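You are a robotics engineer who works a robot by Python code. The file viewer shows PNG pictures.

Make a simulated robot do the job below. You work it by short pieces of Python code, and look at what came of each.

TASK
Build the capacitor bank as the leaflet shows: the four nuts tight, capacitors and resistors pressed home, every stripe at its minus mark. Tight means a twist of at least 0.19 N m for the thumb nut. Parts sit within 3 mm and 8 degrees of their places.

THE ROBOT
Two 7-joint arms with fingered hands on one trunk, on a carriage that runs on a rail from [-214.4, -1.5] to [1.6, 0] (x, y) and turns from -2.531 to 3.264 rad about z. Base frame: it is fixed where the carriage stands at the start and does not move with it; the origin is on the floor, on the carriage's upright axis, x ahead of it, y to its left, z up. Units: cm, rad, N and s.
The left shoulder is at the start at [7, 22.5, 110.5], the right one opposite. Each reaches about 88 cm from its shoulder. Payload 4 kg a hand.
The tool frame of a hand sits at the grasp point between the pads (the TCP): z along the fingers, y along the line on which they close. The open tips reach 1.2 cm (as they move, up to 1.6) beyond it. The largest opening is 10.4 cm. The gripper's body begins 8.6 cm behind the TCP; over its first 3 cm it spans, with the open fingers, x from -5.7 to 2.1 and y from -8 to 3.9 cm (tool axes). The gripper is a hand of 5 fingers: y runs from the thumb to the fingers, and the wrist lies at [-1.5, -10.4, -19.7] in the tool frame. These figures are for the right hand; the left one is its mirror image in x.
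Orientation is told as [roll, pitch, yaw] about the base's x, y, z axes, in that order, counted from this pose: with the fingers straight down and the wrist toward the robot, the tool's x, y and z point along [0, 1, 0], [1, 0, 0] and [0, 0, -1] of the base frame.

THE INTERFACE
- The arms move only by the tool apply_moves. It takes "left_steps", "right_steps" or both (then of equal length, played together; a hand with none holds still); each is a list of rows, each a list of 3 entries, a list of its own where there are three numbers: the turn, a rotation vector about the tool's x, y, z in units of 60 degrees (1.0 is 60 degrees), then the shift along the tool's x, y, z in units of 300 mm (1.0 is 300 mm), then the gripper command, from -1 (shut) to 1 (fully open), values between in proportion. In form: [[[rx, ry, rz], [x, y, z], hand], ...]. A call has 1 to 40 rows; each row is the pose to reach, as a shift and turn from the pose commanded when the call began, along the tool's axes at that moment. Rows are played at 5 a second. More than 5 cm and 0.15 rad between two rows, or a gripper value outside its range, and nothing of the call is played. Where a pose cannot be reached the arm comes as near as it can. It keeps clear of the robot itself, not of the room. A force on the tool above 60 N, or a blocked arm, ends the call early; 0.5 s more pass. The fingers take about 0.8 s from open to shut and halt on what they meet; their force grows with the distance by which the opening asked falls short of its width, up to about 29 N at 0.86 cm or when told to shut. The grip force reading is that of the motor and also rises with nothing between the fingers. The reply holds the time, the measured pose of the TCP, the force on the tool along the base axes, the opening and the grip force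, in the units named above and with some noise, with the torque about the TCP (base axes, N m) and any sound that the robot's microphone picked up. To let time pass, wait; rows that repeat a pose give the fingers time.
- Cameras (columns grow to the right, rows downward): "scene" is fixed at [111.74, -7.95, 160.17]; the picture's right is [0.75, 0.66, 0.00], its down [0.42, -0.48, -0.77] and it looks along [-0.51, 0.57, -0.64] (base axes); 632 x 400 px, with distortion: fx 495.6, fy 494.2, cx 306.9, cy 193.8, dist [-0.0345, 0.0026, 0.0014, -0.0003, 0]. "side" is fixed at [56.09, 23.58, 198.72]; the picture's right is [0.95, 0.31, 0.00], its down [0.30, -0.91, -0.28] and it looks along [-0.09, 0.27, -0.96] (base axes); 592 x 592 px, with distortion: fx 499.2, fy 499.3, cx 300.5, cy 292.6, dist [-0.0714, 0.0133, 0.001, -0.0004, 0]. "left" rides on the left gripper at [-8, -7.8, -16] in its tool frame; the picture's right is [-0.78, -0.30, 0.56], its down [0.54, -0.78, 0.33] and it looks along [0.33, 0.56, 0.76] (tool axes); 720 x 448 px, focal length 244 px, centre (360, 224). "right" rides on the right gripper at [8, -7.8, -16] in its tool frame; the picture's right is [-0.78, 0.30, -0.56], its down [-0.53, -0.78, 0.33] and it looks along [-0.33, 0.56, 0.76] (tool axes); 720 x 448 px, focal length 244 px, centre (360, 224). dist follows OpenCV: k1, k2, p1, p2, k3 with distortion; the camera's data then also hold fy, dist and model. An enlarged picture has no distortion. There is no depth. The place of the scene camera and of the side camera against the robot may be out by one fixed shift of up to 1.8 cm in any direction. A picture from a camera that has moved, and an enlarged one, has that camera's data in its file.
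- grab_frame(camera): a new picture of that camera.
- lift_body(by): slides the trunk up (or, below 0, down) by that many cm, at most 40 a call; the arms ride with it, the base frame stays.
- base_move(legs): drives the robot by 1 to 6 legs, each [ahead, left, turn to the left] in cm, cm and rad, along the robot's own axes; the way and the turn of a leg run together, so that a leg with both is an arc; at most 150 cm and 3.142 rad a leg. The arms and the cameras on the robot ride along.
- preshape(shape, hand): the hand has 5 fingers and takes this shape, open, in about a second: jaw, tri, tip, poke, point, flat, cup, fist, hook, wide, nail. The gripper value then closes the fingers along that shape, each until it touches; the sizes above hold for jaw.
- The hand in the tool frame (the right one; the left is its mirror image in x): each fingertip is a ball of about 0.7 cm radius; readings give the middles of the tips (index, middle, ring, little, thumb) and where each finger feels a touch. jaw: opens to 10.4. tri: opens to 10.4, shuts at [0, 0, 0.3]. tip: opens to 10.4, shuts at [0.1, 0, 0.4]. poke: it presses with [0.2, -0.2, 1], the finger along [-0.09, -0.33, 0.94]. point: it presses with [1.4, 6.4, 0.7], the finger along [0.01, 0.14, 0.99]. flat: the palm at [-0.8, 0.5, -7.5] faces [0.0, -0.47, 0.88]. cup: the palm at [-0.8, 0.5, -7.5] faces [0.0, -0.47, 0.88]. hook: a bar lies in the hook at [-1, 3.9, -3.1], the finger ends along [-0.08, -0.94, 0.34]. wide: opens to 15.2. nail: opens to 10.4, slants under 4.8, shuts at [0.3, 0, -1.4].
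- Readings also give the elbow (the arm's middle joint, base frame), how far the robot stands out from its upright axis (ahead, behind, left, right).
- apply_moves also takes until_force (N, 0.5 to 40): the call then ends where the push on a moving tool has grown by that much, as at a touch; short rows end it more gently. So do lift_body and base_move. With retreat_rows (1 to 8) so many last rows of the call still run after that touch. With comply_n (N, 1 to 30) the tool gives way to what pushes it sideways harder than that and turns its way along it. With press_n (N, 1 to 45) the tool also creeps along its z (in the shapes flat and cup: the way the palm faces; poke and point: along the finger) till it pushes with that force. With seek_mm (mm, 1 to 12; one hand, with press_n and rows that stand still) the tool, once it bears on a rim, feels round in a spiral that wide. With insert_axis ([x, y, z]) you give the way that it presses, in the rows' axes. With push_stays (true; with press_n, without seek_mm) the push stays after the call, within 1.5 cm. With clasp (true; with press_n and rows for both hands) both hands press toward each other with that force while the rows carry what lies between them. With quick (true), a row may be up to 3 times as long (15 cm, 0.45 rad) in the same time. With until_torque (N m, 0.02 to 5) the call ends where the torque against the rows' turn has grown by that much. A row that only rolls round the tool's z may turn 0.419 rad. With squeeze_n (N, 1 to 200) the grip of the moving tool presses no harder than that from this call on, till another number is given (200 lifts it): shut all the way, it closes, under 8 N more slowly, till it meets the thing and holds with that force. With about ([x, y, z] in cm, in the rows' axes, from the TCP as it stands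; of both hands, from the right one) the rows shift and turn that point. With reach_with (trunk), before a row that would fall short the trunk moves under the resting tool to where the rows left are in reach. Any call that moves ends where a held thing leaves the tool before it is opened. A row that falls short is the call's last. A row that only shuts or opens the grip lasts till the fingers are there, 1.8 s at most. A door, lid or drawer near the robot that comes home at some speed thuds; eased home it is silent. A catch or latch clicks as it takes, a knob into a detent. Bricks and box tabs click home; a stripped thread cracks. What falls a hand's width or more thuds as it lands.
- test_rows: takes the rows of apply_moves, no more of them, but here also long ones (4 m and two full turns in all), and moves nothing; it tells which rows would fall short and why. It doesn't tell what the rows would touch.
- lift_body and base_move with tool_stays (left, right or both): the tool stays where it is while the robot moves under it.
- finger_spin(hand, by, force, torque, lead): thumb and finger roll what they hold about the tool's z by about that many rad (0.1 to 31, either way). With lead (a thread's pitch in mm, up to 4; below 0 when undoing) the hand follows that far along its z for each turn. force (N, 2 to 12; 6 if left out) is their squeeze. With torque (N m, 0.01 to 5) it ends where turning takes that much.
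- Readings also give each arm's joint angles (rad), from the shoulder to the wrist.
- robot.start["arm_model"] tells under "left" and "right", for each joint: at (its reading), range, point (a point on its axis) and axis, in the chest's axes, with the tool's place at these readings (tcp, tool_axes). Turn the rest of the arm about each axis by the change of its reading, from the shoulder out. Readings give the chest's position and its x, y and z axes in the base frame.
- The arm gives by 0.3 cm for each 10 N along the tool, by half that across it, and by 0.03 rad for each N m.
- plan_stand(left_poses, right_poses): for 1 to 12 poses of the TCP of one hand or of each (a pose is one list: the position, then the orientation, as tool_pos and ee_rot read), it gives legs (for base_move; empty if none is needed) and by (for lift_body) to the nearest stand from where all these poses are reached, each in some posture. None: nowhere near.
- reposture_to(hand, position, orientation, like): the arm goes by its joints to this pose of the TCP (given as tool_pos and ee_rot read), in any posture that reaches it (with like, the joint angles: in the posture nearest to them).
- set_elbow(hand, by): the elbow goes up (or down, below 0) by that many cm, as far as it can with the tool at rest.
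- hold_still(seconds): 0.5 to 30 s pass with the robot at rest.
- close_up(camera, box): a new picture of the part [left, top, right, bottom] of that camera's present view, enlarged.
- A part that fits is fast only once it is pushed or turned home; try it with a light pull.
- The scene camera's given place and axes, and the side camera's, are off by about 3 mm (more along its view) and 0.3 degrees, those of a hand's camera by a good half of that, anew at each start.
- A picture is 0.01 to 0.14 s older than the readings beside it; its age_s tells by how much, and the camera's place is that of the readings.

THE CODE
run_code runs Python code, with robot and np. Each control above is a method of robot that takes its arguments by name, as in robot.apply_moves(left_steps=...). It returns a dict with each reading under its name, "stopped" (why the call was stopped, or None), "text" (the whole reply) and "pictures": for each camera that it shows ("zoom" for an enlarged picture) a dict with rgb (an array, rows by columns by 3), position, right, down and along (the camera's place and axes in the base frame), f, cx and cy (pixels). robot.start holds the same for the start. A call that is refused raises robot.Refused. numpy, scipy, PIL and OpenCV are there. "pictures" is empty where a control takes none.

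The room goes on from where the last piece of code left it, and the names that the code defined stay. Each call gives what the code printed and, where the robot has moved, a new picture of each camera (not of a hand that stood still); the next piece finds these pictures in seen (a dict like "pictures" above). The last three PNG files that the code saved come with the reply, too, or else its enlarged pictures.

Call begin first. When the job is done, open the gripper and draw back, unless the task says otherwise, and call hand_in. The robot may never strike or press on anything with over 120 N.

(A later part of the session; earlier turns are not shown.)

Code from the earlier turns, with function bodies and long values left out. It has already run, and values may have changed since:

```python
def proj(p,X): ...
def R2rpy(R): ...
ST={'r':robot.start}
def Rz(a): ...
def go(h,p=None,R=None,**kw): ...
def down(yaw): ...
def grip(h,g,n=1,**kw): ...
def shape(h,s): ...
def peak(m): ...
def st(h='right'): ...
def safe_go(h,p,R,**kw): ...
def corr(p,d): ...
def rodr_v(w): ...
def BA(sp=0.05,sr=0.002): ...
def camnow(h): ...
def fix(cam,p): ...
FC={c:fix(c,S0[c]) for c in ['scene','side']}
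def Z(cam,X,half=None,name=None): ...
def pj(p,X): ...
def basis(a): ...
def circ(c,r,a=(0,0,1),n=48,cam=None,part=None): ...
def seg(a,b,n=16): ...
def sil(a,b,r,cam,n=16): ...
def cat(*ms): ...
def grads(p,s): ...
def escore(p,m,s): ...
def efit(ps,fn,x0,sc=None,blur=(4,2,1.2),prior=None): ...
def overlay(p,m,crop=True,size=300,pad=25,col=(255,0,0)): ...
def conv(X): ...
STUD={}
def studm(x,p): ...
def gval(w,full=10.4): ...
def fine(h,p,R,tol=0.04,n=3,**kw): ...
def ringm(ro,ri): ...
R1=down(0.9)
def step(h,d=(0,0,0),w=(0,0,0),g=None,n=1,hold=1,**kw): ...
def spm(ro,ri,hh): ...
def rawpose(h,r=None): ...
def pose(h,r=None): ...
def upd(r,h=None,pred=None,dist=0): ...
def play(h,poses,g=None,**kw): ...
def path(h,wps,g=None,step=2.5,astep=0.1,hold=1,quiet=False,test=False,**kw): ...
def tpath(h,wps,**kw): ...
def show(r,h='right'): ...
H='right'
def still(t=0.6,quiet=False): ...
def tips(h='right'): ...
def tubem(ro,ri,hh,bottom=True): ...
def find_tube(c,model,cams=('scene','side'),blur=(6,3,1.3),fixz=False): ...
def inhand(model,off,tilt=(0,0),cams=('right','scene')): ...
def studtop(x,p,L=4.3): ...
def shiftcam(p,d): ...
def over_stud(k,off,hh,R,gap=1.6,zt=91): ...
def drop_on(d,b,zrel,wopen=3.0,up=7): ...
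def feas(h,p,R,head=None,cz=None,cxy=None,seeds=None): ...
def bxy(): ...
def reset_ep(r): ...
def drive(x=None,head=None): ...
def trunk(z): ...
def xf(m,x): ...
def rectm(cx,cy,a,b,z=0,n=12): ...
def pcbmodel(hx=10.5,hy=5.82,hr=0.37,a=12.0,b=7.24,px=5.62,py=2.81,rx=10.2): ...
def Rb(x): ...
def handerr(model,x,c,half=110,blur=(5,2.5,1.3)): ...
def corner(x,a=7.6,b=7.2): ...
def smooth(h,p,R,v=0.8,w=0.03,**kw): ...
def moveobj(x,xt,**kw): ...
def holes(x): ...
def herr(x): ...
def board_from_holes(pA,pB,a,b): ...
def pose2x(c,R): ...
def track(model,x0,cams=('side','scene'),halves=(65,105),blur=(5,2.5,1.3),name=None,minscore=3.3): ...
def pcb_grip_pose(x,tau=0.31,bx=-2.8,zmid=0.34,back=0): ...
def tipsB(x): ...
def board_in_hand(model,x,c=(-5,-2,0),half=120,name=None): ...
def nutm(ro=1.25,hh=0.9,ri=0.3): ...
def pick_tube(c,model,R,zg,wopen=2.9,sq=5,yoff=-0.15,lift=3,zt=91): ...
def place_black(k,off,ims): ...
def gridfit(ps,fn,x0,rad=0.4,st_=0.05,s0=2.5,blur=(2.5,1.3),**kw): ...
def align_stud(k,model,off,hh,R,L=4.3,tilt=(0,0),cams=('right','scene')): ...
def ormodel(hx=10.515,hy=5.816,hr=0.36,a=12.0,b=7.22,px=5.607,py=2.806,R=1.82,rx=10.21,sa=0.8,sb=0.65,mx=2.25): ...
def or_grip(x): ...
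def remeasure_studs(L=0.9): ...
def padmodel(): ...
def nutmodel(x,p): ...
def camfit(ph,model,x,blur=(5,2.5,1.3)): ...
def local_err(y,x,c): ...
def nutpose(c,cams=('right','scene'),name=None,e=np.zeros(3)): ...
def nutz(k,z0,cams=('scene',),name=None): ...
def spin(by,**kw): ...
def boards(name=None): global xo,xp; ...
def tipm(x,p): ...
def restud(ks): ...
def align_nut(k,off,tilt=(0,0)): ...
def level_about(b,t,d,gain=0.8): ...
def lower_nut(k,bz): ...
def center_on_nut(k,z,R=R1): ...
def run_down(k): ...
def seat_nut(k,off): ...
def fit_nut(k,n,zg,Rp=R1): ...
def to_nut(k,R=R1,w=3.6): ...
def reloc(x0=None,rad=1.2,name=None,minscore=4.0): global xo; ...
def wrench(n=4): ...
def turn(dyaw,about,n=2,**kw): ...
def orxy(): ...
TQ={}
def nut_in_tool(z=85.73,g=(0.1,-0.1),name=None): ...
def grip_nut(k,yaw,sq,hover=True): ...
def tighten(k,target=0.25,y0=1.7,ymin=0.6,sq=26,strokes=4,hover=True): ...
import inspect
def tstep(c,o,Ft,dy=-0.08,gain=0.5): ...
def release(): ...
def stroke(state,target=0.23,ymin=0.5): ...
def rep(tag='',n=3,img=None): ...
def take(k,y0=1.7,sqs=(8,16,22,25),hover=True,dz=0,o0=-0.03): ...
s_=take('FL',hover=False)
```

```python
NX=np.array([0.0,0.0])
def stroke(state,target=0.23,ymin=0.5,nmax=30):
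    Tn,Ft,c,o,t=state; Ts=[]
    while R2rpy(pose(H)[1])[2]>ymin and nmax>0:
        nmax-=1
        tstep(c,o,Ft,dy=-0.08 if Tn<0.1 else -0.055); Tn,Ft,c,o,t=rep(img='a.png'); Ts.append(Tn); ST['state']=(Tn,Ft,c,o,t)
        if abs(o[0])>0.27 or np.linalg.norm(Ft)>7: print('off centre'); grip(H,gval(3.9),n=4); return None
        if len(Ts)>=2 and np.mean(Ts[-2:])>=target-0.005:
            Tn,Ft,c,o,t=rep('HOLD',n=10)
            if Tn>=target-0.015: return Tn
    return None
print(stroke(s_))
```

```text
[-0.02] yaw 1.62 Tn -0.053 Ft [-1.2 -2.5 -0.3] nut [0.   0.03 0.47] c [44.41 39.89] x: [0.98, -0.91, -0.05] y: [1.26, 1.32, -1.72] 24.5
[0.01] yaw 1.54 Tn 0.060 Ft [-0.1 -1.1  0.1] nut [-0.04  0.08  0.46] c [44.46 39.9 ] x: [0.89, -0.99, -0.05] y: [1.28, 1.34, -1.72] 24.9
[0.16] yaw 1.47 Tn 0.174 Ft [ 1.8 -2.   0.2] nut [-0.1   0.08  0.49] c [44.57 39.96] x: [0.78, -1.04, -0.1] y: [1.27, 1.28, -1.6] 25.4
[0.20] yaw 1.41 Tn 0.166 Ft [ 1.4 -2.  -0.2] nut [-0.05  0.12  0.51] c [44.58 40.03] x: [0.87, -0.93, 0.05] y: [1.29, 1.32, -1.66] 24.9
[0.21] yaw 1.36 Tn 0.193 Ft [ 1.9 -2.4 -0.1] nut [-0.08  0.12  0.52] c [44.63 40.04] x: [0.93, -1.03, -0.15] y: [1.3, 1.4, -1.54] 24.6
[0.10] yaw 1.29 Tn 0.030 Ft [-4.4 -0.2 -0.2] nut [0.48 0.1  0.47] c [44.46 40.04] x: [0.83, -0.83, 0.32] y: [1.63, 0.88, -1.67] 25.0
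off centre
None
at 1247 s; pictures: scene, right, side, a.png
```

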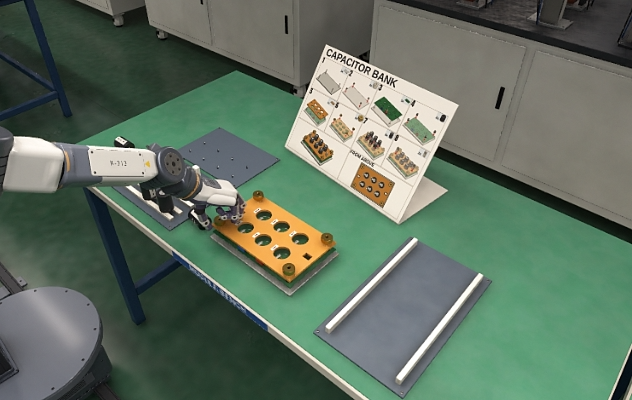

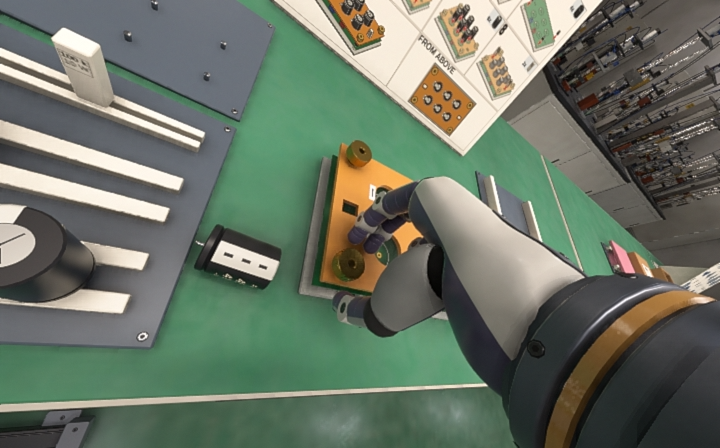

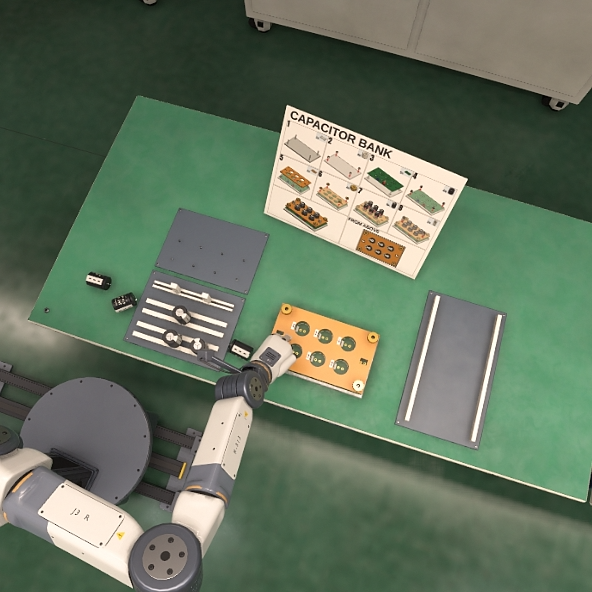

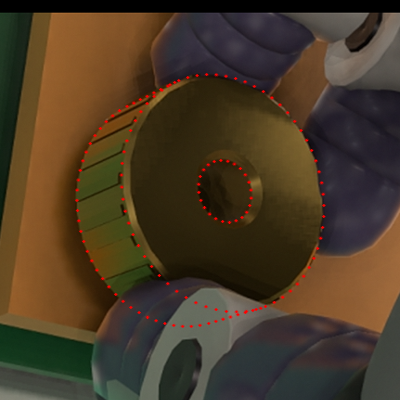

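```python
step(H,[0,0,2.2],n=3)
def tstep2(c,o,Ft,Tn,dy,fx=-2.5):
    p,R=pose(H); tg=fx*np.clip(Tn/0.10,0,1)
    dx=np.clip(0.016*(Ft[0]-tg)+0.25*(o[0]-0.02),-0.06,0.08)
    sh=R@[dx,np.clip(0.014*Ft[1],-0.04,0.04),0]*[1,1,0]
    r=play(H,[(c+Rz(dy*f)@(p-c)+sh*f,Rz(dy*f)@R) for f in(1/3,2/3,1,1)])
    if r['stopped']: show(r); raise RuntimeError('stop')
    if 'sound' in r['text'] or 'crack' in r['text']: show(r); raise RuntimeError('sound')
    print('[%.2f]'%r['right_torque'][2],end='')
def stroke(state,target=0.23,ymin=0.35,nmax=30,fx=-2.5):
    Tn,Ft,c,o,t=state; Ts=[]
    while R2rpy(pose(H)[1])[2]>ymin and nmax>0:
        nmax-=1
        tstep2(c,o,Ft,Tn,-0.07 if Tn<0.08 else -0.05,fx); Tn,Ft,c,o,t=rep(img='a.png'); Ts.append(Tn); ST['state']=(Tn,Ft,c,o,t)
        if abs(o[0])>0.27 or np.linalg.norm(Ft)>7: print('off centre'); grip(H,gval(3.9),n=4); return None
        if len(Ts)>=2 and np.mean(Ts[-2:])>=target-0.005:
            Tn,Ft,c,o,t=rep('HOLD',n=8)
            if Tn>=target-0.015: return Tn
    return None
s_=take('FL',y0=1.25,hover=False); print(stroke(s_))
```

```text
sq8 yaw 1.25 Tn 0.005 Ft [ 0.1 -0.1 -0.1] nut [-0.02  0.03  0.47] c [44.57 40.06] x: [0.92, -0.82, 0.01] y: [1.48, 1.42, -1.93] 8.1
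sq16 yaw 1.25 Tn 0.040 Ft [-0.3 -0.  -0.6] nut [ 0.   -0.02  0.45] c [44.55 40.  ] x: [0.89, -0.82, 0.02] y: [1.25, 1.27, -1.88] 15.6
sq22 yaw 1.25 Tn 0.039 Ft [-1.5 -0.2 -0.5] nut [ 0.06 -0.03  0.44] c [44.49 40.03] x: [1.0, -0.92, 0.05] y: [1.29, 1.33, -1.77] 15.9
  c yaw 1.25 Tn 0.035 Ft [-1.3 -0.1 -0.9] nut [ 0.03 -0.02  0.43] c [44.51 40.05] x: [0.91, -0.91, 0.05] y: [1.43, 1.31, -1.77] 15.6
sq25 yaw 1.25 Tn 0.010 Ft [-1.9 -0.1 -0.4] nut [ 0.07 -0.02  0.42] c [44.47 40.07] x: [0.91, -0.76, 0.05] y: [1.29, 1.2, -1.77] 25.0
  c yaw 1.25 Tn 0.062 Ft [-2.1 -1.8 -0. ] nut [-0.04  0.04  0.45] c [44.62 40.06] x: [0.8, -1.02, -0.08] y: [1.35, 1.2, -1.77] 24.8
[0.10] yaw 1.18 Tn 0.036 Ft [-0.7 -1.5 -0.1] nut [ 0.08 -0.    0.46] c [44.54 40.02] x: [1.08, -0.84, 0.0] y: [1.24, 1.22, -1.82] 25.0
[0.08] yaw 1.10 Tn 0.078 Ft [-3.8  0.5 -0.1] nut [ 0.12 -0.06  0.41] c [44.51 39.99] x: [0.69, -0.84, -0.11] y: [1.45, 1.22, -1.8] 25.0
[0.14] yaw 1.04 Tn 0.189 Ft [-3.   0.4 -0.1] nut [ 0.14 -0.05  0.4 ] c [44.54 40.01] x: [0.69, -0.91, -0.1] y: [1.45, 1.07, -1.79] 25.7
[0.16] yaw 0.99 Tn 0.016 Ft [ 1.2  0.1 -1.9] nut [-0.07  0.01  0.41] c [44.7  39.95] x: [0.86, -0.96, 0.18] y: [1.3, 1.23, -1.76] 24.6
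[0.00] yaw 0.91 Tn -0.023 Ft [ 4.3 -1.1 -0.2] nut [-0.19  0.04  0.43] c [44.74 39.92] x: [0.86, -1.09, 0.01] y: [1.3, 1.31, -1.64] 25.2
[-0.03] yaw 0.85 Tn 0.021 Ft [4.8 0.5 0.1] nut [-0.24  0.02  0.39] c [44.49 40.02] x: [0.86, -1.09, -0.14] y: [1.3, 1.31, -1.74] 25.0
[0.05] yaw 0.78 Tn 0.057 Ft [ 5.1  1.1 -0. ] nut [-0.24  0.01  0.39] c [44.49 40.03] x: [0.76, -1.02, -0.26] y: [1.27, 1.34, -1.77] 25.0
[0.11] yaw 0.71 Tn 0.179 Ft [ 3.9 -0.9 -0.1] nut [-0.26 -0.01  0.41] c [44.56 40.01] x: [0.82, -1.02, -0.19] y: [1.2, 1.34, -1.83] 25.4
[0.21] yaw 0.66 Tn 0.215 Ft [ 2.3  0.4 -0.2] nut [-0.26  0.    0.43] c [44.59 40.01] x: [0.82, -1.02, -0.19] y: [1.2, 1.34, -1.83] 25.0
[0.06] yaw 0.60 Tn 0.074 Ft [ 2.5 13.7 -0.7] nut [ 0.15 -0.06  0.51] c [45.01 40.53] x: [1.29, -0.96, 1.36] y: [0.56, 0.69, 0.19] 24.9
off centre
None
at 1292 s; pictures: scene, right, side, a.png
```

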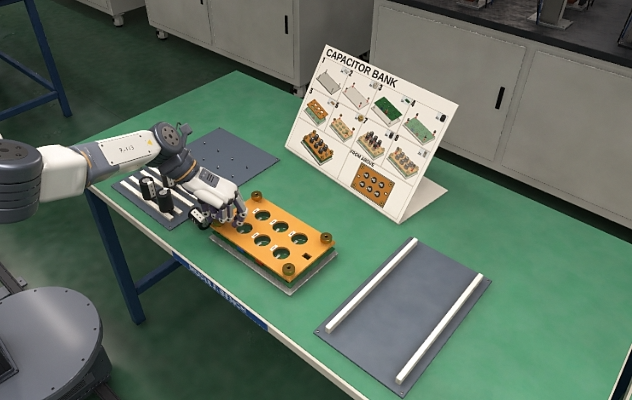

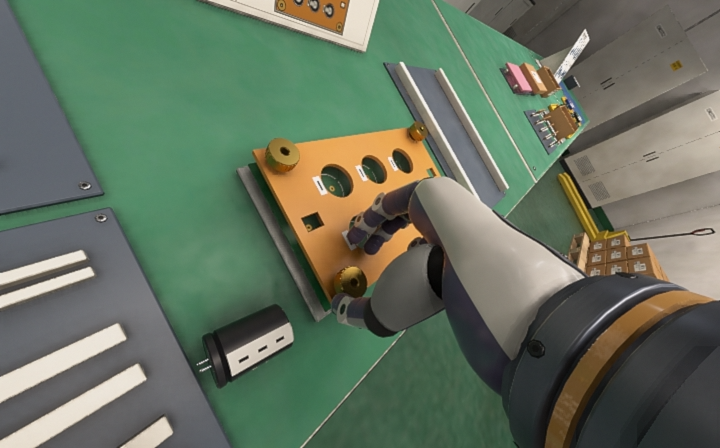

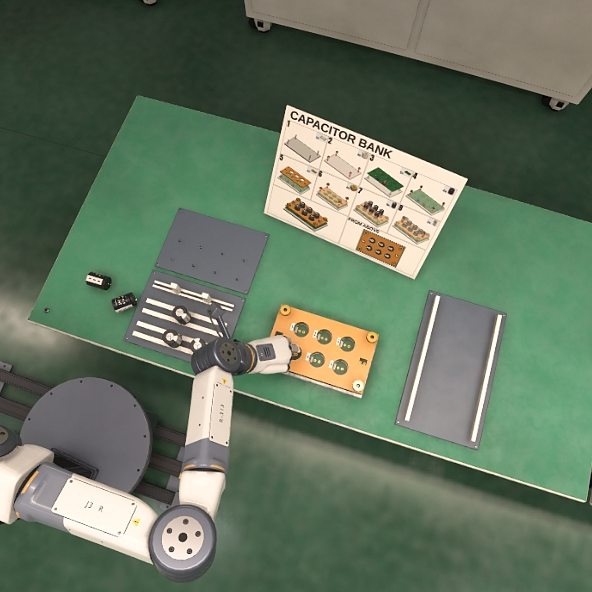

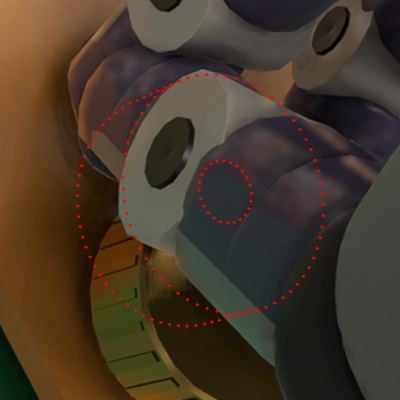

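```python
TQ['FL']=0.21; TQ['BL']=0.20
step(H,[0,0,6],n=6)
tpath(H,[([30,60,97],R1)],quiet=True)
reloc(name='a.png'); print(STUD)
shape(H,'tip'); grip(H,gval(3.9),n=4); print(tips())
```

```text
holder [54.973 45.572  0.003] 5.52
{'FL': array([44.524, 39.688, 85.164, 80.653]), 'BL': array([44.442, 51.332, 85.109, 80.593]), 'BR': array([65.481, 51.425, 85.113, 80.602]), 'FR': array([65.535, 39.795, 85.118, 80.639])}
[[ 0.01  2.7   0.4 ]
 [-0.94 -0.45 -4.71]
 [-2.49 -0.74 -5.46]
 [-3.59 -0.78 -6.23]
 [ 0.03 -2.69  0.35]]
at 1299 s; pictures: scene, right, side, a.png
```

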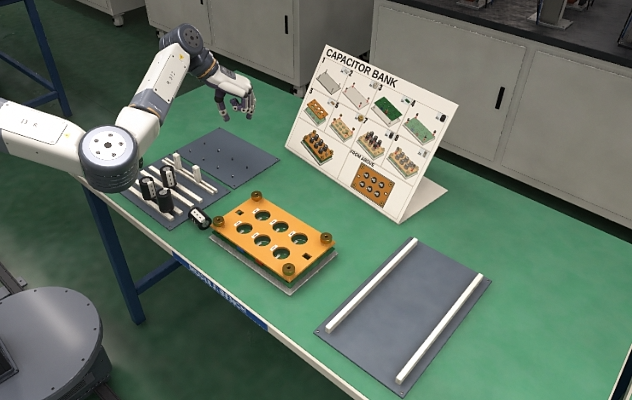

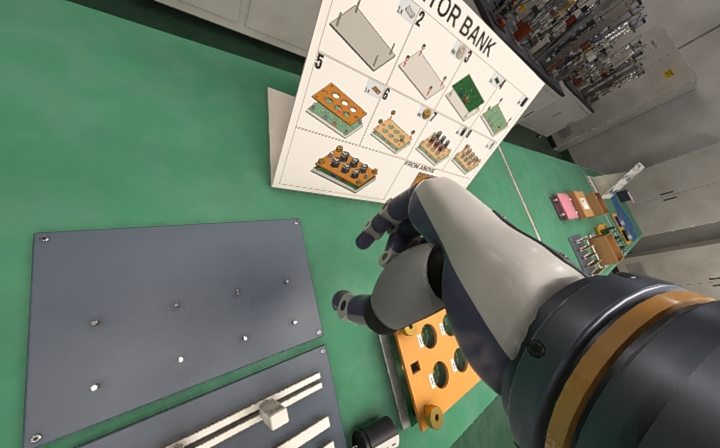

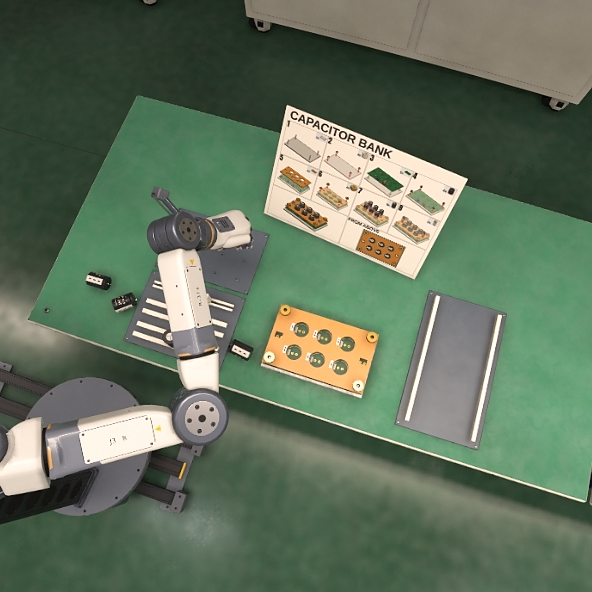

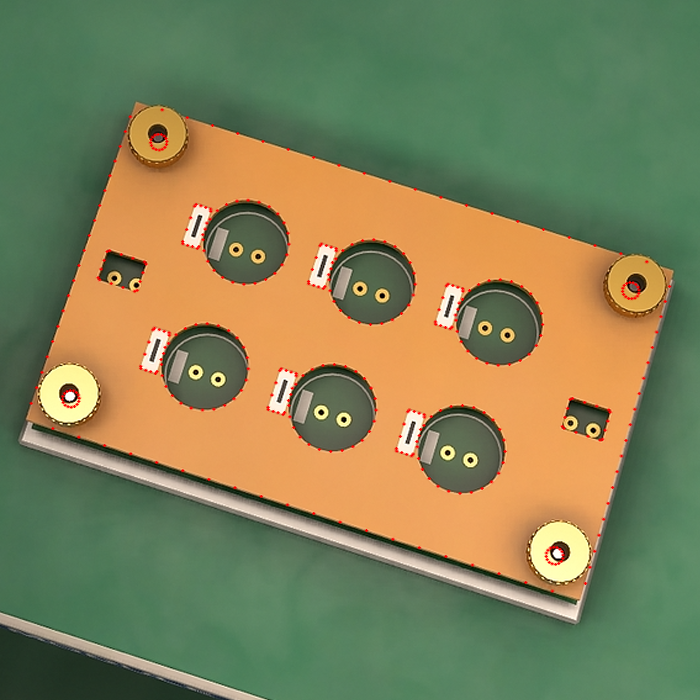

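```python
for k in ('FR','BR','BL'):
    print(k,[(y,feas(H,np.r_[STUD[k][:2],85.75],down(y),1.504,118.5,(-11.9,0))) for y in (0.0,0.3,0.6,0.9,1.2,1.5,1.8)])
```

```text
FR [(0.0, (0.83, array([ 0.85,  1.41, -1.11,  1.22,  0.88, -1.18,  1.52]), array([ 45.,   9., 114.]))), (0.3, (1.06, array([ 0.8 ,  1.49, -1.14,  1.27,  0.96, -0.94,  1.28]), array([ 45.,   7., 116.]))), (0.6, (1.05, array([-0.1 ,  1.48, -0.18,  1.26,  1.06, -0.79,  0.87]), array([ 45.,   5., 115.]))), (0.9, (1.0, array([ 0.74,  1.57, -1.17,  1.2 ,  1.5 , -0.55,  0.36]), array([ 45.,   5., 118.]))), (1.2, (1.03, array([-0.1 ,  1.27,  0.17,  1.07,  1.46, -0.86, -0.3 ]), array([ 44.,   4., 109.]))), (1.5, (0.83, array([ 0.15,  1.27, -0.01,  0.87,  1.7 , -1.  , -0.81]), array([ 44.,   7., 109.]))), (1.8, (0.52, array([ 0.59,  1.21, -0.27,  0.55,  1.74, -1.25, -1.27]), array([ 43.,  12., 109.])))]
BR [(0.0, (0.61, array([ 1.1 ,  0.98, -1.04,  0.64,  0.69, -1.2 ,  1.28]), array([ 39.,  22., 110.]))), (0.3, (0.75, array([ 1.02,  1.09, -1.03,  0.79,  0.81, -1.04,  1.04]), array([ 41.,  19., 110.]))), (0.6, (0.79, array([ 0.98,  1.15, -1.02,  0.82,  1.  , -0.88,  0.7 ]), array([ 42.,  17., 111.]))), (0.9, (0.73, array([ 0.96,  1.17, -1.  ,  0.76,  1.29, -0.77,  0.2 ]), array([ 42.,  16., 111.]))), (1.2, (0.54, array([ 1.  ,  1.12, -0.95,  0.57,  1.62, -0.81, -0.42]), array([ 42.,  18., 111.]))), (1.5, None), (1.8, None)]
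BL [(0.0, (0.5, array([ 1.38,  1.1 , -1.7 ,  1.47,  0.9 , -1.51,  2.  ]), array([ 42.,  20., 115.]))), (0.3, (0.68, array([ 1.4 ,  1.19, -1.74,  1.57,  0.84, -1.33,  1.79]), array([ 43.,  17., 116.]))), (0.6, (0.8, array([ 1.41,  1.28, -1.76,  1.63,  0.81, -1.12,  1.55]), array([ 44.,  15., 116.]))), (0.9, (0.88, array([ 0.84,  1.33, -1.08,  1.64,  0.8 , -1.  ,  1.12]), array([ 44.,  11., 113.]))), (1.2, (0.92, array([ 0.81,  1.37, -1.06,  1.6 ,  1.  , -0.8 ,  0.72]), array([ 44.,  10., 113.]))), (1.5, (1.0, array([ 0.8 ,  1.38, -1.05,  1.51,  1.34, -0.68,  0.17]), array([ 44.,  10., 114.]))), (1.8, (1.13, array([ 0.81,  1.35, -1.03,  1.38,  1.72, -0.74, -0.44]), array([ 44.,  11., 113.])))]
at 1299 s; pictures: none, as the robot has not moved
```

```python
tpath(H,[([50,48,96],R1),([64,41,93],down(1.2))],quiet=True)
s_=take('FR',y0=1.2,sqs=(8,16,22,27),o0=0.02)
print(stroke(s_,fx=0,ymin=0.1,target=0.225))
```

```text
sq8 yaw 1.20 Tn 0.005 Ft [ 0.1 -0.4  0. ] nut [ 0.   -0.01  0.37] c [65.59 39.78] x: [-0.04, -0.83, 0.0] y: [1.6, -0.31, -1.87] 7.7
sq16 yaw 1.20 Tn -0.015 Ft [-1.9 -0.3  0.3] nut [ 0.06 -0.    0.37] c [65.6  39.81] x: [0.22, -0.8, 0.11] y: [1.49, -0.14, -1.75] 16.1
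sq22 yaw 1.21 Tn 0.060 Ft [-0.9 -1.1 -0.1] nut [0.03 0.   0.35] c [65.59 39.83] x: [0.06, -0.8, 0.11] y: [1.47, -0.14, -1.75] 21.8
sq27 yaw 1.21 Tn 0.005 Ft [-1.  -0.8  0.1] nut [ 0.05 -0.01  0.33] c [65.55 39.84] x: [0.06, -0.8, 0.11] y: [1.47, -0.14, -1.75] 27.0
[0.05] yaw 1.14 Tn 0.067 Ft [0.1 0.  0.1] nut [ 0.04 -0.01  0.31] c [65.52 39.84] x: [0.06, -0.8, -0.05] y: [1.47, -0.14, -1.75] 26.8
[0.10] yaw 1.07 Tn 0.082 Ft [-2.1 -1.1 -0.1] nut [ 0.03 -0.03  0.3 ] c [65.5  39.84] x: [0.06, -0.8, -0.05] y: [1.47, -0.14, -1.75] 26.8
[0.09] yaw 1.01 Tn 0.070 Ft [-2.1 -0.6 -0.1] nut [0.07 0.01 0.31] c [65.55 39.83] x: [0.05, -0.8, 0.25] y: [1.51, -0.14, -1.72] 26.9
[0.10] yaw 0.95 Tn 0.070 Ft [-0.6 -0.1 -0. ] nut [0.04 0.01 0.3 ] c [65.58 39.79] x: [0.05, -0.8, 0.11] y: [1.51, -0.14, -1.61] 27.2
[0.10] yaw 0.88 Tn 0.097 Ft [ 0.3 -0.6 -0.1] nut [ 0.03 -0.03  0.24] c [65.56 39.72] x: [0.05, -0.8, -0.04] y: [1.51, -0.14, -1.69] 27.5
[0.07] yaw 0.82 Tn 0.067 Ft [-0.1 -0.4 -0.3] nut [ 0.02 -0.04  0.21] c [65.53 39.7 ] x: [0.05, -0.8, -0.11] y: [1.51, -0.14, -1.68] 27.5
[0.11] yaw 0.76 Tn 0.109 Ft [-1.9 -0.4 -0. ] nut [ 0.08 -0.06  0.19] c [65.49 39.7 ] x: [0.05, -0.8, 0.07] y: [1.51, -0.14, -1.69] 27.0
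[0.10] yaw 0.70 Tn 0.083 Ft [ 0.1  0.  -0.1] nut [ 0.08 -0.05  0.18] c [65.5 39.7] x: [0.05, -0.8, 0.05] y: [1.51, -0.14, -1.65] 27.2
[0.11] yaw 0.65 Tn 0.107 Ft [0.4 0.1 0.2] nut [ 0.06 -0.06  0.17] c [65.49 39.69] x: [0.05, -0.8, -0.02] y: [1.51, -0.14, -1.7] 26.8
[0.12] yaw 0.61 Tn 0.133 Ft [ 0.   0.2 -0.1] nut [ 0.06 -0.06  0.17] c [65.49 39.7 ] x: [0.05, -0.8, -0.02] y: [1.51, -0.14, -1.7] 26.9
[0.12] yaw 0.56 Tn 0.140 Ft [-0.4  0.2 -0.3] nut [ 0.1  -0.08  0.16] c [65.46 39.71] x: [0.05, -0.8, 0.17] y: [1.51, -0.14, -1.7] 27.0
[0.11] yaw 0.50 Tn 0.136 Ft [-0.8  0.3 -0. ] nut [ 0.08 -0.07  0.16] c [65.48 39.7 ] x: [0.05, -0.8, -0.03] y: [1.51, -0.14, -1.62] 27.0
[0.14] yaw 0.46 Tn 0.130 Ft [-0.8 -0.1 -0.1] nut [ 0.12 -0.01  0.16] c [65.52 39.77] x: [0.05, -0.8, -0.03] y: [1.51, -0.14, -1.62] 27.3
[0.17] yaw 0.41 Tn 0.132 Ft [-1.3 -0.  -0.1] nut [ 0.08 -0.07  0.16] c [65.47 39.71] x: [0.05, -0.8, -0.03] y: [1.51, -0.14, -1.62] 26.7
[0.13] yaw 0.36 Tn 0.119 Ft [-2.5  1.  -0.1] nut [ 0.07 -0.07  0.16] c [65.49 39.69] x: [0.05, -0.8, -0.03] y: [1.51, -0.14, -1.62] 27.1
[0.17] yaw 0.31 Tn 0.167 Ft [-0.8  0.4  0.2] nut [ 0.1  -0.08  0.16] c [65.49 39.7 ] x: [0.05, -0.8, 0.17] y: [1.51, -0.14, -1.84] 26.2
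[0.19] yaw 0.26 Tn 0.165 Ft [-1.3 -0.3 -0.1] nut [ 0.09 -0.07  0.16] c [65.5 39.7] x: [0.05, -0.8, -0.01] y: [1.51, -0.14, -1.8] 27.2
[0.18] yaw 0.21 Tn 0.190 Ft [-0.7  0.1 -0. ] nut [ 0.08 -0.08  0.16] c [65.49 39.69] x: [0.05, -0.8, -0.01] y: [1.51, -0.14, -1.8] 26.6
[0.19] yaw 0.16 Tn 0.160 Ft [-0.8  0.1  0.2] nut [ 0.09 -0.08  0.16] c [65.49 39.7 ] x: [0.05, -0.8, -0.01] y: [1.51, -0.14, -1.8] 27.0
[0.21] yaw 0.11 Tn 0.180 Ft [-2.4 -1.9  0. ] nut [ 0.04 -0.1   0.16] c [65.48 39.67] x: [0.05, -0.8, -0.02] y: [1.51, -0.14, -1.77] 26.6
[0.16] yaw 0.06 Tn 0.209 Ft [-1.  -0.7 -0.2] nut [ 0.07 -0.04  0.24] c [65.49 39.66] x: [0.05, -0.8, 0.1] y: [1.51, -0.14, -1.84] 26.8
None
at 1366 s; pictures: scene, right, side, a.png
```

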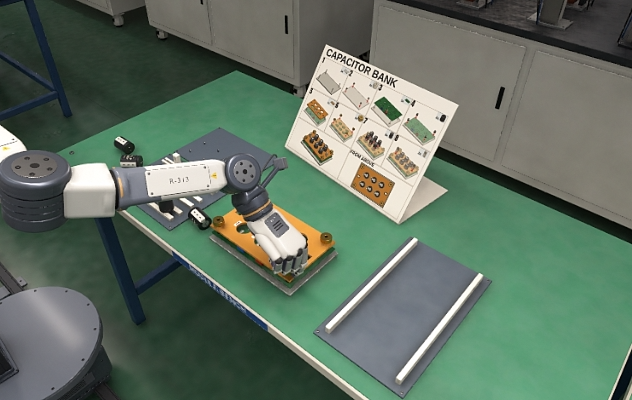

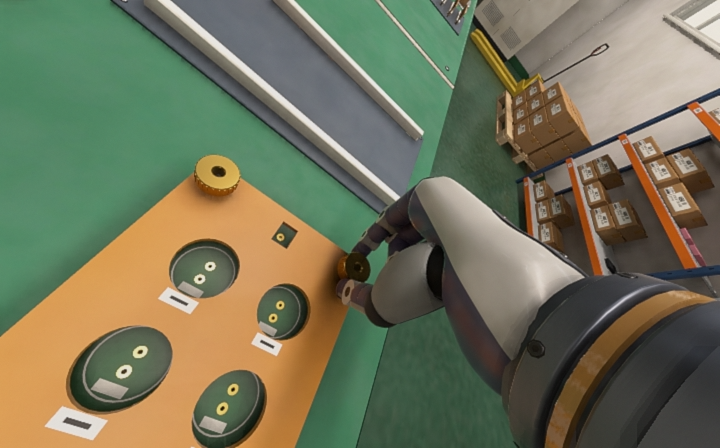

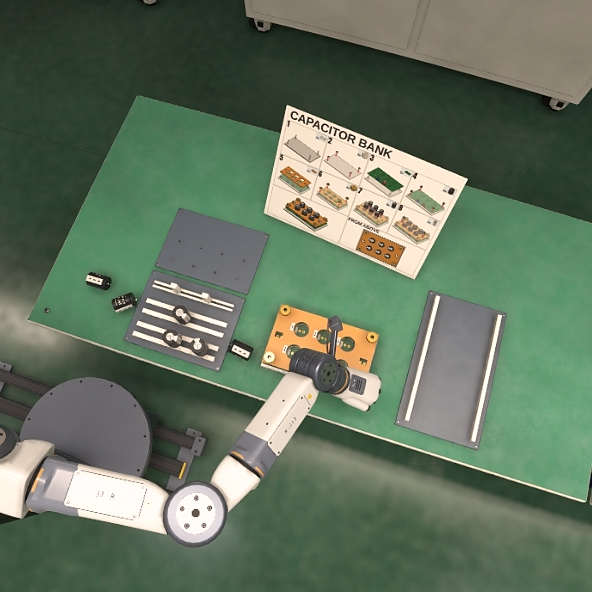

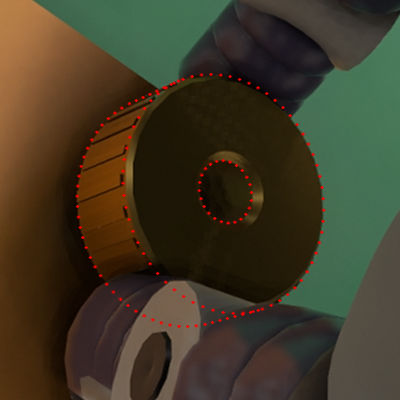

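```python
st(); print(ST['r']['right_tool_pos'])
def rep(tag='',n=3,img=None):
    F,T=wrench(n); c,o,s=nut_in_tool(name=img); p,R=pose(H); Tn=T[2]-np.cross((c-p)/100,F)[2]; t=tips()
    print(tag,'yaw %.2f Tn %.3f'%(R2rpy(R)[2],Tn),'Ft',(R.T@F).round(1),'nut',o.round(2),ST['r']['right_finger_force'])
    return Tn,R.T@F,c,o,t
print(stroke(ST['state'],fx=0,ymin=-0.35,target=0.235)); st()
```

```text
q [0.632, 1.398, -0.86, 1.229, 0.843, -1.159, 1.45] elbow [44.53, 8.48, 113.22] chest [-11.9, -0.07, 118.66]
[65.5, 39.59, 85.64]
[0.21] yaw 0.01 Tn 0.180 Ft [-0.9  0.   0.1] nut [ 0.05 -0.02  0.29] 26.9
[0.16] yaw -0.04 Tn 0.193 Ft [-0.9  0.3  0. ] nut [0.03 0.01 0.32] 27.4
[0.19] yaw -0.09 Tn 0.203 Ft [-0.7  0.2  0.1] nut [0.02 0.   0.33] 26.9
[0.21] yaw -0.14 Tn 0.180 Ft [-0.   0.3 -0.2] nut [ 0.01 -0.01  0.34] 27.3
[0.21] yaw -0.19 Tn 0.227 Ft [-0.  -0.  -0.2] nut [0.01 0.   0.35] 27.0
[0.22] yaw -0.24 Tn 0.237 Ft [-0.5  0.6 -0.1] nut [0.03 0.01 0.35] 26.8
HOLD yaw -0.24 Tn 0.200 Ft [-0.1  0.3 -0.2] nut [0.01 0.02 0.36] 26.7
[0.22] yaw -0.29 Tn 0.257 Ft [ 0.  -0.6  0.2] nut [-0.    0.01  0.37] 26.8
HOLD yaw -0.29 Tn 0.229 Ft [-0.8 -0.4  0.2] nut [-0.01  0.01  0.37] 27.0
0.2288920301310955
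   q [0.784, 1.279, -0.906, 1.103, 0.773, -1.419, 1.663] elbow [44.0, 11.95, 111.15] chest [-11.96, -0.05, 118.58]
at 1392 s; pictures: scene, right, side, a.png
```

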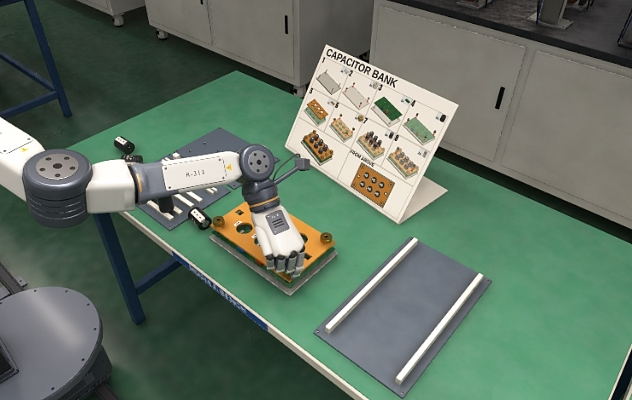

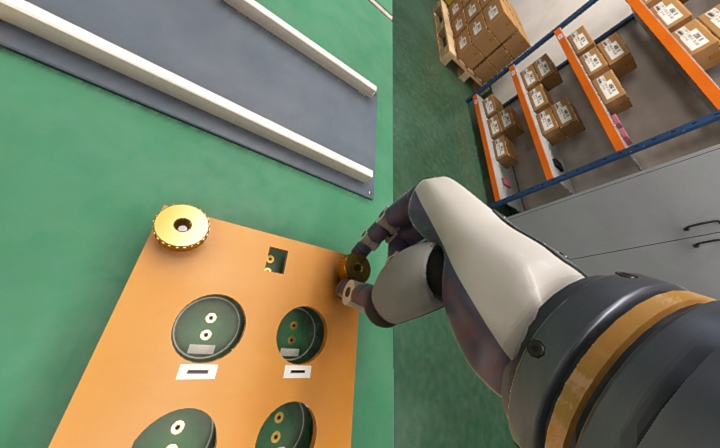

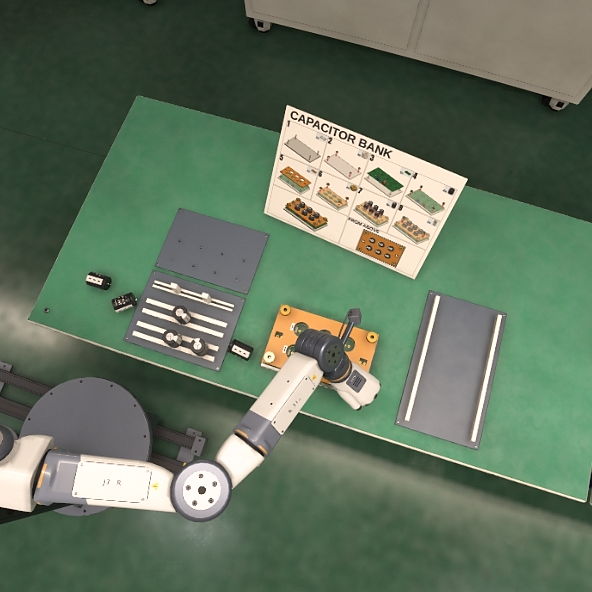

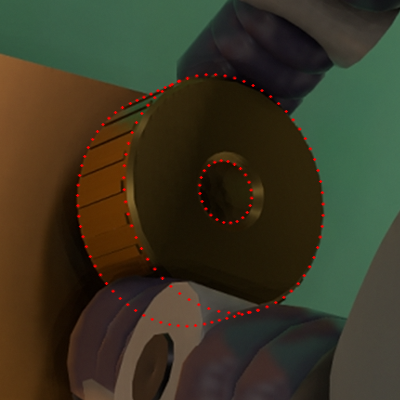

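```python
Tn,Ft,c,o,t=rep()
for i in range(3):
    tstep2(c,o,Ft,Tn,-0.05,0); Tn,Ft,c,o,t=rep()
    if abs(o[0])>0.2 or np.linalg.norm(Ft)>5: break
TQ['FR']=rep('HOLD',n=12)[0]
release(); step(H,[0,0,4],n=4)
s_=take('BR',y0=1.15,sqs=(8,16,22,27),o0=0.02)
TQ['BR']=stroke(s_,fx=0,ymin=-0.1,target=0.24); st(); print(TQ)
```

```text
yaw -0.29 Tn 0.237 Ft [-1.1 -0.6 -0. ] nut [ 0.02 -0.    0.38] 27.4
[0.25] yaw -0.33 Tn 0.247 Ft [-1.2 -0.6 -0. ] nut [0.03 0.   0.38] 26.9
[0.09] yaw -0.40 Tn 0.065 Ft [-7.6 -1.9  0.1] nut [0.34 0.02 0.43] 26.8
HOLD yaw -0.40 Tn -0.023 Ft [-6.6 -1.2  0.1] nut [ 0.3  -0.02  0.4 ] 26.8
sq8 yaw 1.15 Tn -0.011 Ft [ 0.  -1.   0.2] nut [0.07 0.02 0.58] 3.5
sq16 yaw 1.15 Tn -0.020 Ft [-0.5 -0.9 -0.1] nut [0.06 0.07 0.61] 7.6
sq22 yaw 1.15 Tn -0.010 Ft [-0.6 -0.8 -0.2] nut [0.05 0.07 0.64] 9.2
sq27 yaw 1.15 Tn -0.001 Ft [ 0.2 -0.9 -0.1] nut [-0.44  0.06  0.62] 26.9
Traceback (most recent call last):
  File "code115", line 7, in <module>
    s_=take('BR',y0=1.15,sqs=(8,16,22,27),o0=0.02)
  File "code108", line 19, in take
    if abs(out[3][0])>0.3: grip(H,gval(3.9),n=4); raise RuntimeError('slid')
                                                  ^^^^^^^^^^^^^^^^^^^^^^^^^^
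RuntimeError: slid
at 1428 s; pictures: scene, right, side, a.png
```

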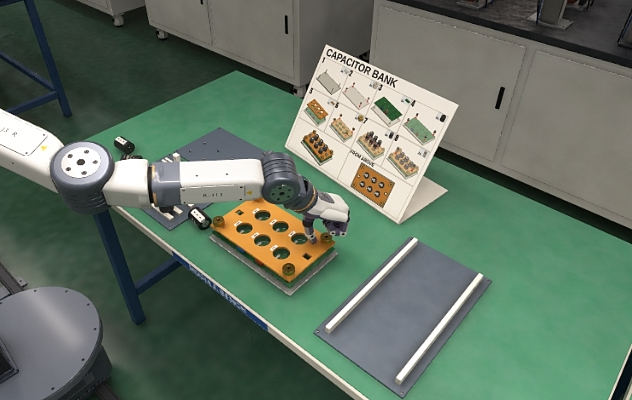

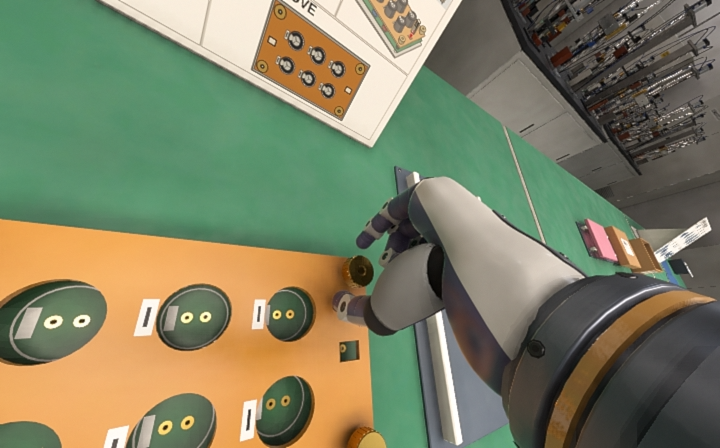

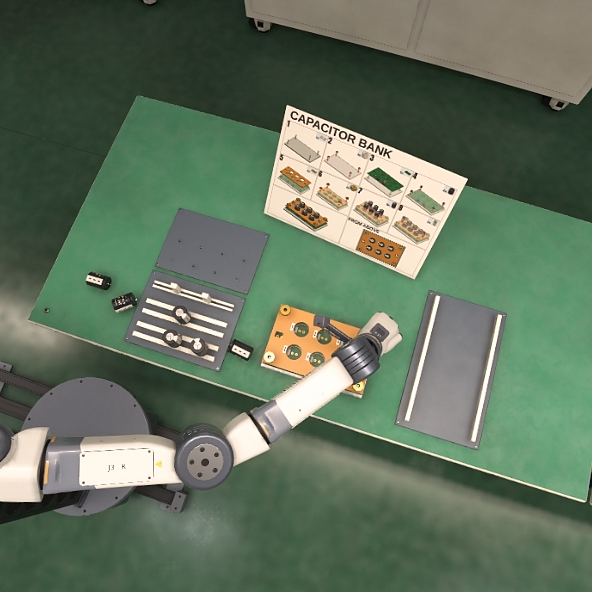

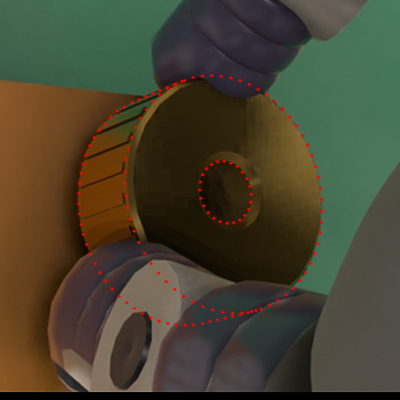

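```python
TQ['FR']=0.24
def take(k,y0=1.7,sqs=(8,16,22,27),hover=True,oz=0.36,o0=0.02):
    R=down(y0); S=np.r_[STUD[k][:2],85.77]; t=S-R@[o0,0,0]+[0,0,-0.03]; p,Rr=pose(H)
    if hover: r=tpath(H,[([p[0],p[1],max(p[2],91)],Rr),([t[0],t[1],91],R),(t+[0,0,2.2],R)],g=gval(3.9),quiet=True)
    else: r=tpath(H,[(t+[0,0,2.2],R)],g=gval(3.9),quiet=True)
    assert not r['stopped']
    x,s,ims=find_tube(S,nutmodel,('right',),blur=(8,3,1.5),fixz=True); print('seen',(x-S).round(2),round(s,1)); assert np.linalg.norm(x-S)<0.7 and s>2.4
    r=go(H,t+(x-S),R,step=0.4,quiet=True,until_force=3); assert not r['stopped']
    for i in range(4):
        wrench(2); c,o,s=nut_in_tool(); d=o-[o0,0,oz]
        if abs(d[0])>0.03 or abs(d[1])>0.06 or abs(d[2])>0.06: step(H,pose(H)[1]@d,until_force=3)
        else: break
    p,R=pose(H); ph=Z('right',c,45); x,s=efit([ph],nutmodel,c,blur=(2.5,1.3)); print('free fit',(R.T@(x-[0,0,0.45]-p)).round(2),'fixed z',o.round(2))
    for q in sqs:
        grip(H,-1,n=3,squeeze_n=q); out=rep('sq%d'%q,n=2,img='a.png')
        if abs(out[3][0])>0.3: grip(H,gval(3.9),n=4); raise RuntimeError('slid')
        if q>=16 and ST['r']['right_finger_force']<0.55*q: grip(H,gval(3.9),n=4); raise RuntimeError('weak')
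        if abs(out[3][0]-o0)>0.06: step(H,pose(H)[1]@[0.5*(out[3][0]-o0),0,0]*[1,1,0]); out=rep('  c',n=2)
    return out
def wrench(n=4):
    T=[];F=[]
    for i in range(n):
        r=upd(robot.hold_still(seconds=0.5)); T.append(r['right_torque']); F.append(r['right_mean force'])
        if 'sound' in r['text'] or 'crack' in r['text']: print('SOUND',[l for l in r['text'].split('\n') if 'sound' in l or 'crack' in l])
    return np.mean(F,0),np.mean(T,0)
step(H,[0,0,2.2],n=3)
s_=take('BR',y0=1.1,hover=False)
```

```text
seen [ 0.07 -0.02  0.  ] 3.5
free fit [0.   0.1  0.38] fixed z [-0.   -0.03  0.43]
sq8 yaw 1.10 Tn -0.029 Ft [-1.   0.6  0. ] nut [0.04 0.11 0.38] 7.7
sq16 yaw 1.10 Tn -0.026 Ft [-2.6  0.5 -0.1] nut [0.12 0.12 0.35] 15.8
  c yaw 1.10 Tn -0.026 Ft [-2.8  0.5 -0.2] nut [0.14 0.11 0.33] 15.4
sq22 yaw 1.10 Tn -0.003 Ft [-2.1  0.1  0. ] nut [0.09 0.09 0.32] 21.6
  c yaw 1.10 Tn -0.014 Ft [-2.4 -0.7  0.2] nut [0.09 0.08 0.3 ] 21.8
sq27 yaw 1.10 Tn -0.007 Ft [-3.5 -0.   0.2] nut [0.17 0.07 0.3 ] 26.7
  c yaw 1.10 Tn 0.029 Ft [-4.3  0.2 -0. ] nut [0.23 0.07 0.3 ] 27.3
at 1450 s; pictures: scene, right, side, a.png
```

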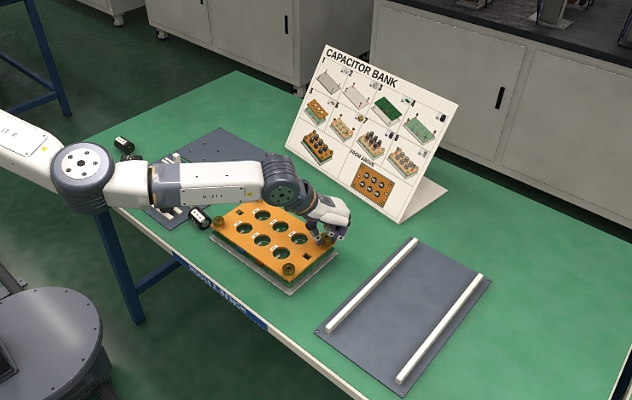

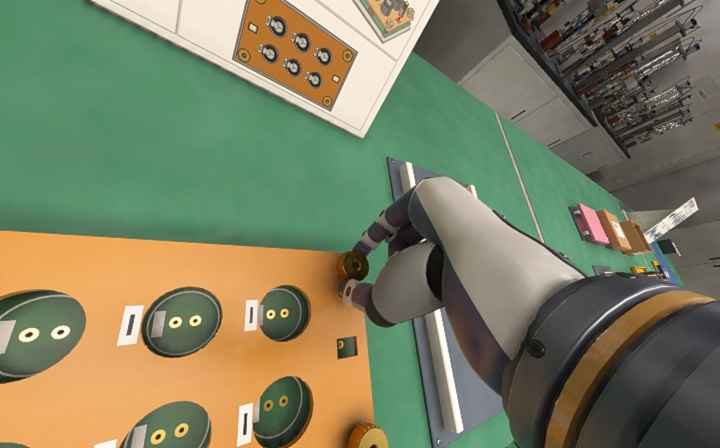

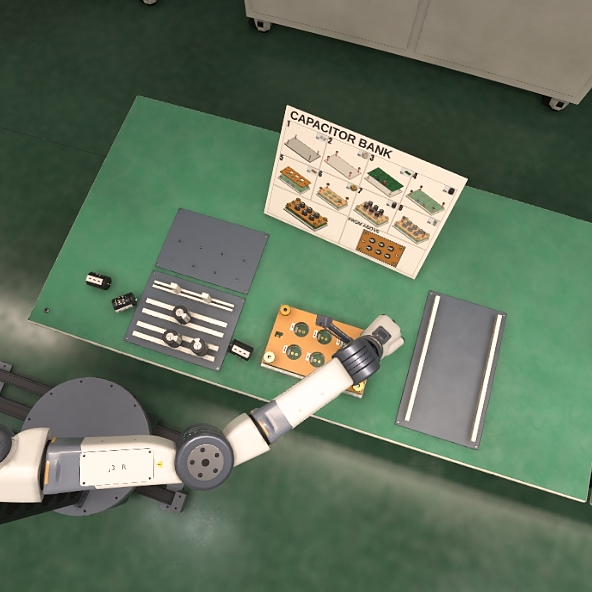

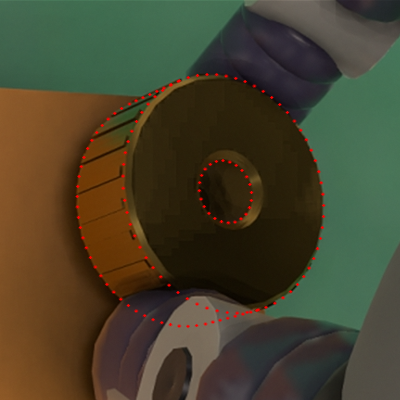

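```python
release(); step(H,[0,0,5],n=5)
tpath(H,[([55,50,95],R1)],quiet=True)
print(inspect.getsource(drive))
drive(-2,1.5); st(); print(pose(H)[0], ST['r']['left_tool_pos'])
s_=take('BR',y0=1.15,o0=-0.02)
```

```text
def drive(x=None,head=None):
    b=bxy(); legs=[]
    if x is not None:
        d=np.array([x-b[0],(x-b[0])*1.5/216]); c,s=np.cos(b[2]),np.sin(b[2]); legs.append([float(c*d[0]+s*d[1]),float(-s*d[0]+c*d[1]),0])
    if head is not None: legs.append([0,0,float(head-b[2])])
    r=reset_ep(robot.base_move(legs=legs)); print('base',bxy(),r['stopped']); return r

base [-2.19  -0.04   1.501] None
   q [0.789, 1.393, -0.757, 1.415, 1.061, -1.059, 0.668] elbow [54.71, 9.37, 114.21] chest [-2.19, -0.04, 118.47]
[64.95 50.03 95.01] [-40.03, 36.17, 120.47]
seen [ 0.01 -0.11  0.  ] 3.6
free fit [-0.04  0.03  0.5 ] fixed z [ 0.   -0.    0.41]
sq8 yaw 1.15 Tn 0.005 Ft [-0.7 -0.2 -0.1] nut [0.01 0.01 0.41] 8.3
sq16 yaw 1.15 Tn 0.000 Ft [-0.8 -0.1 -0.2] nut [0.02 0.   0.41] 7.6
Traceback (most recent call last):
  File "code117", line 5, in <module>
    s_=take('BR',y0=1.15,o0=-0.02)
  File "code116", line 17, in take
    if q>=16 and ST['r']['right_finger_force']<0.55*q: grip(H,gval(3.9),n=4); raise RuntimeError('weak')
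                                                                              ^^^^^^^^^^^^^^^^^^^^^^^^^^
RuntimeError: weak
at 1471 s; pictures: scene, right, left, side, a.png
```

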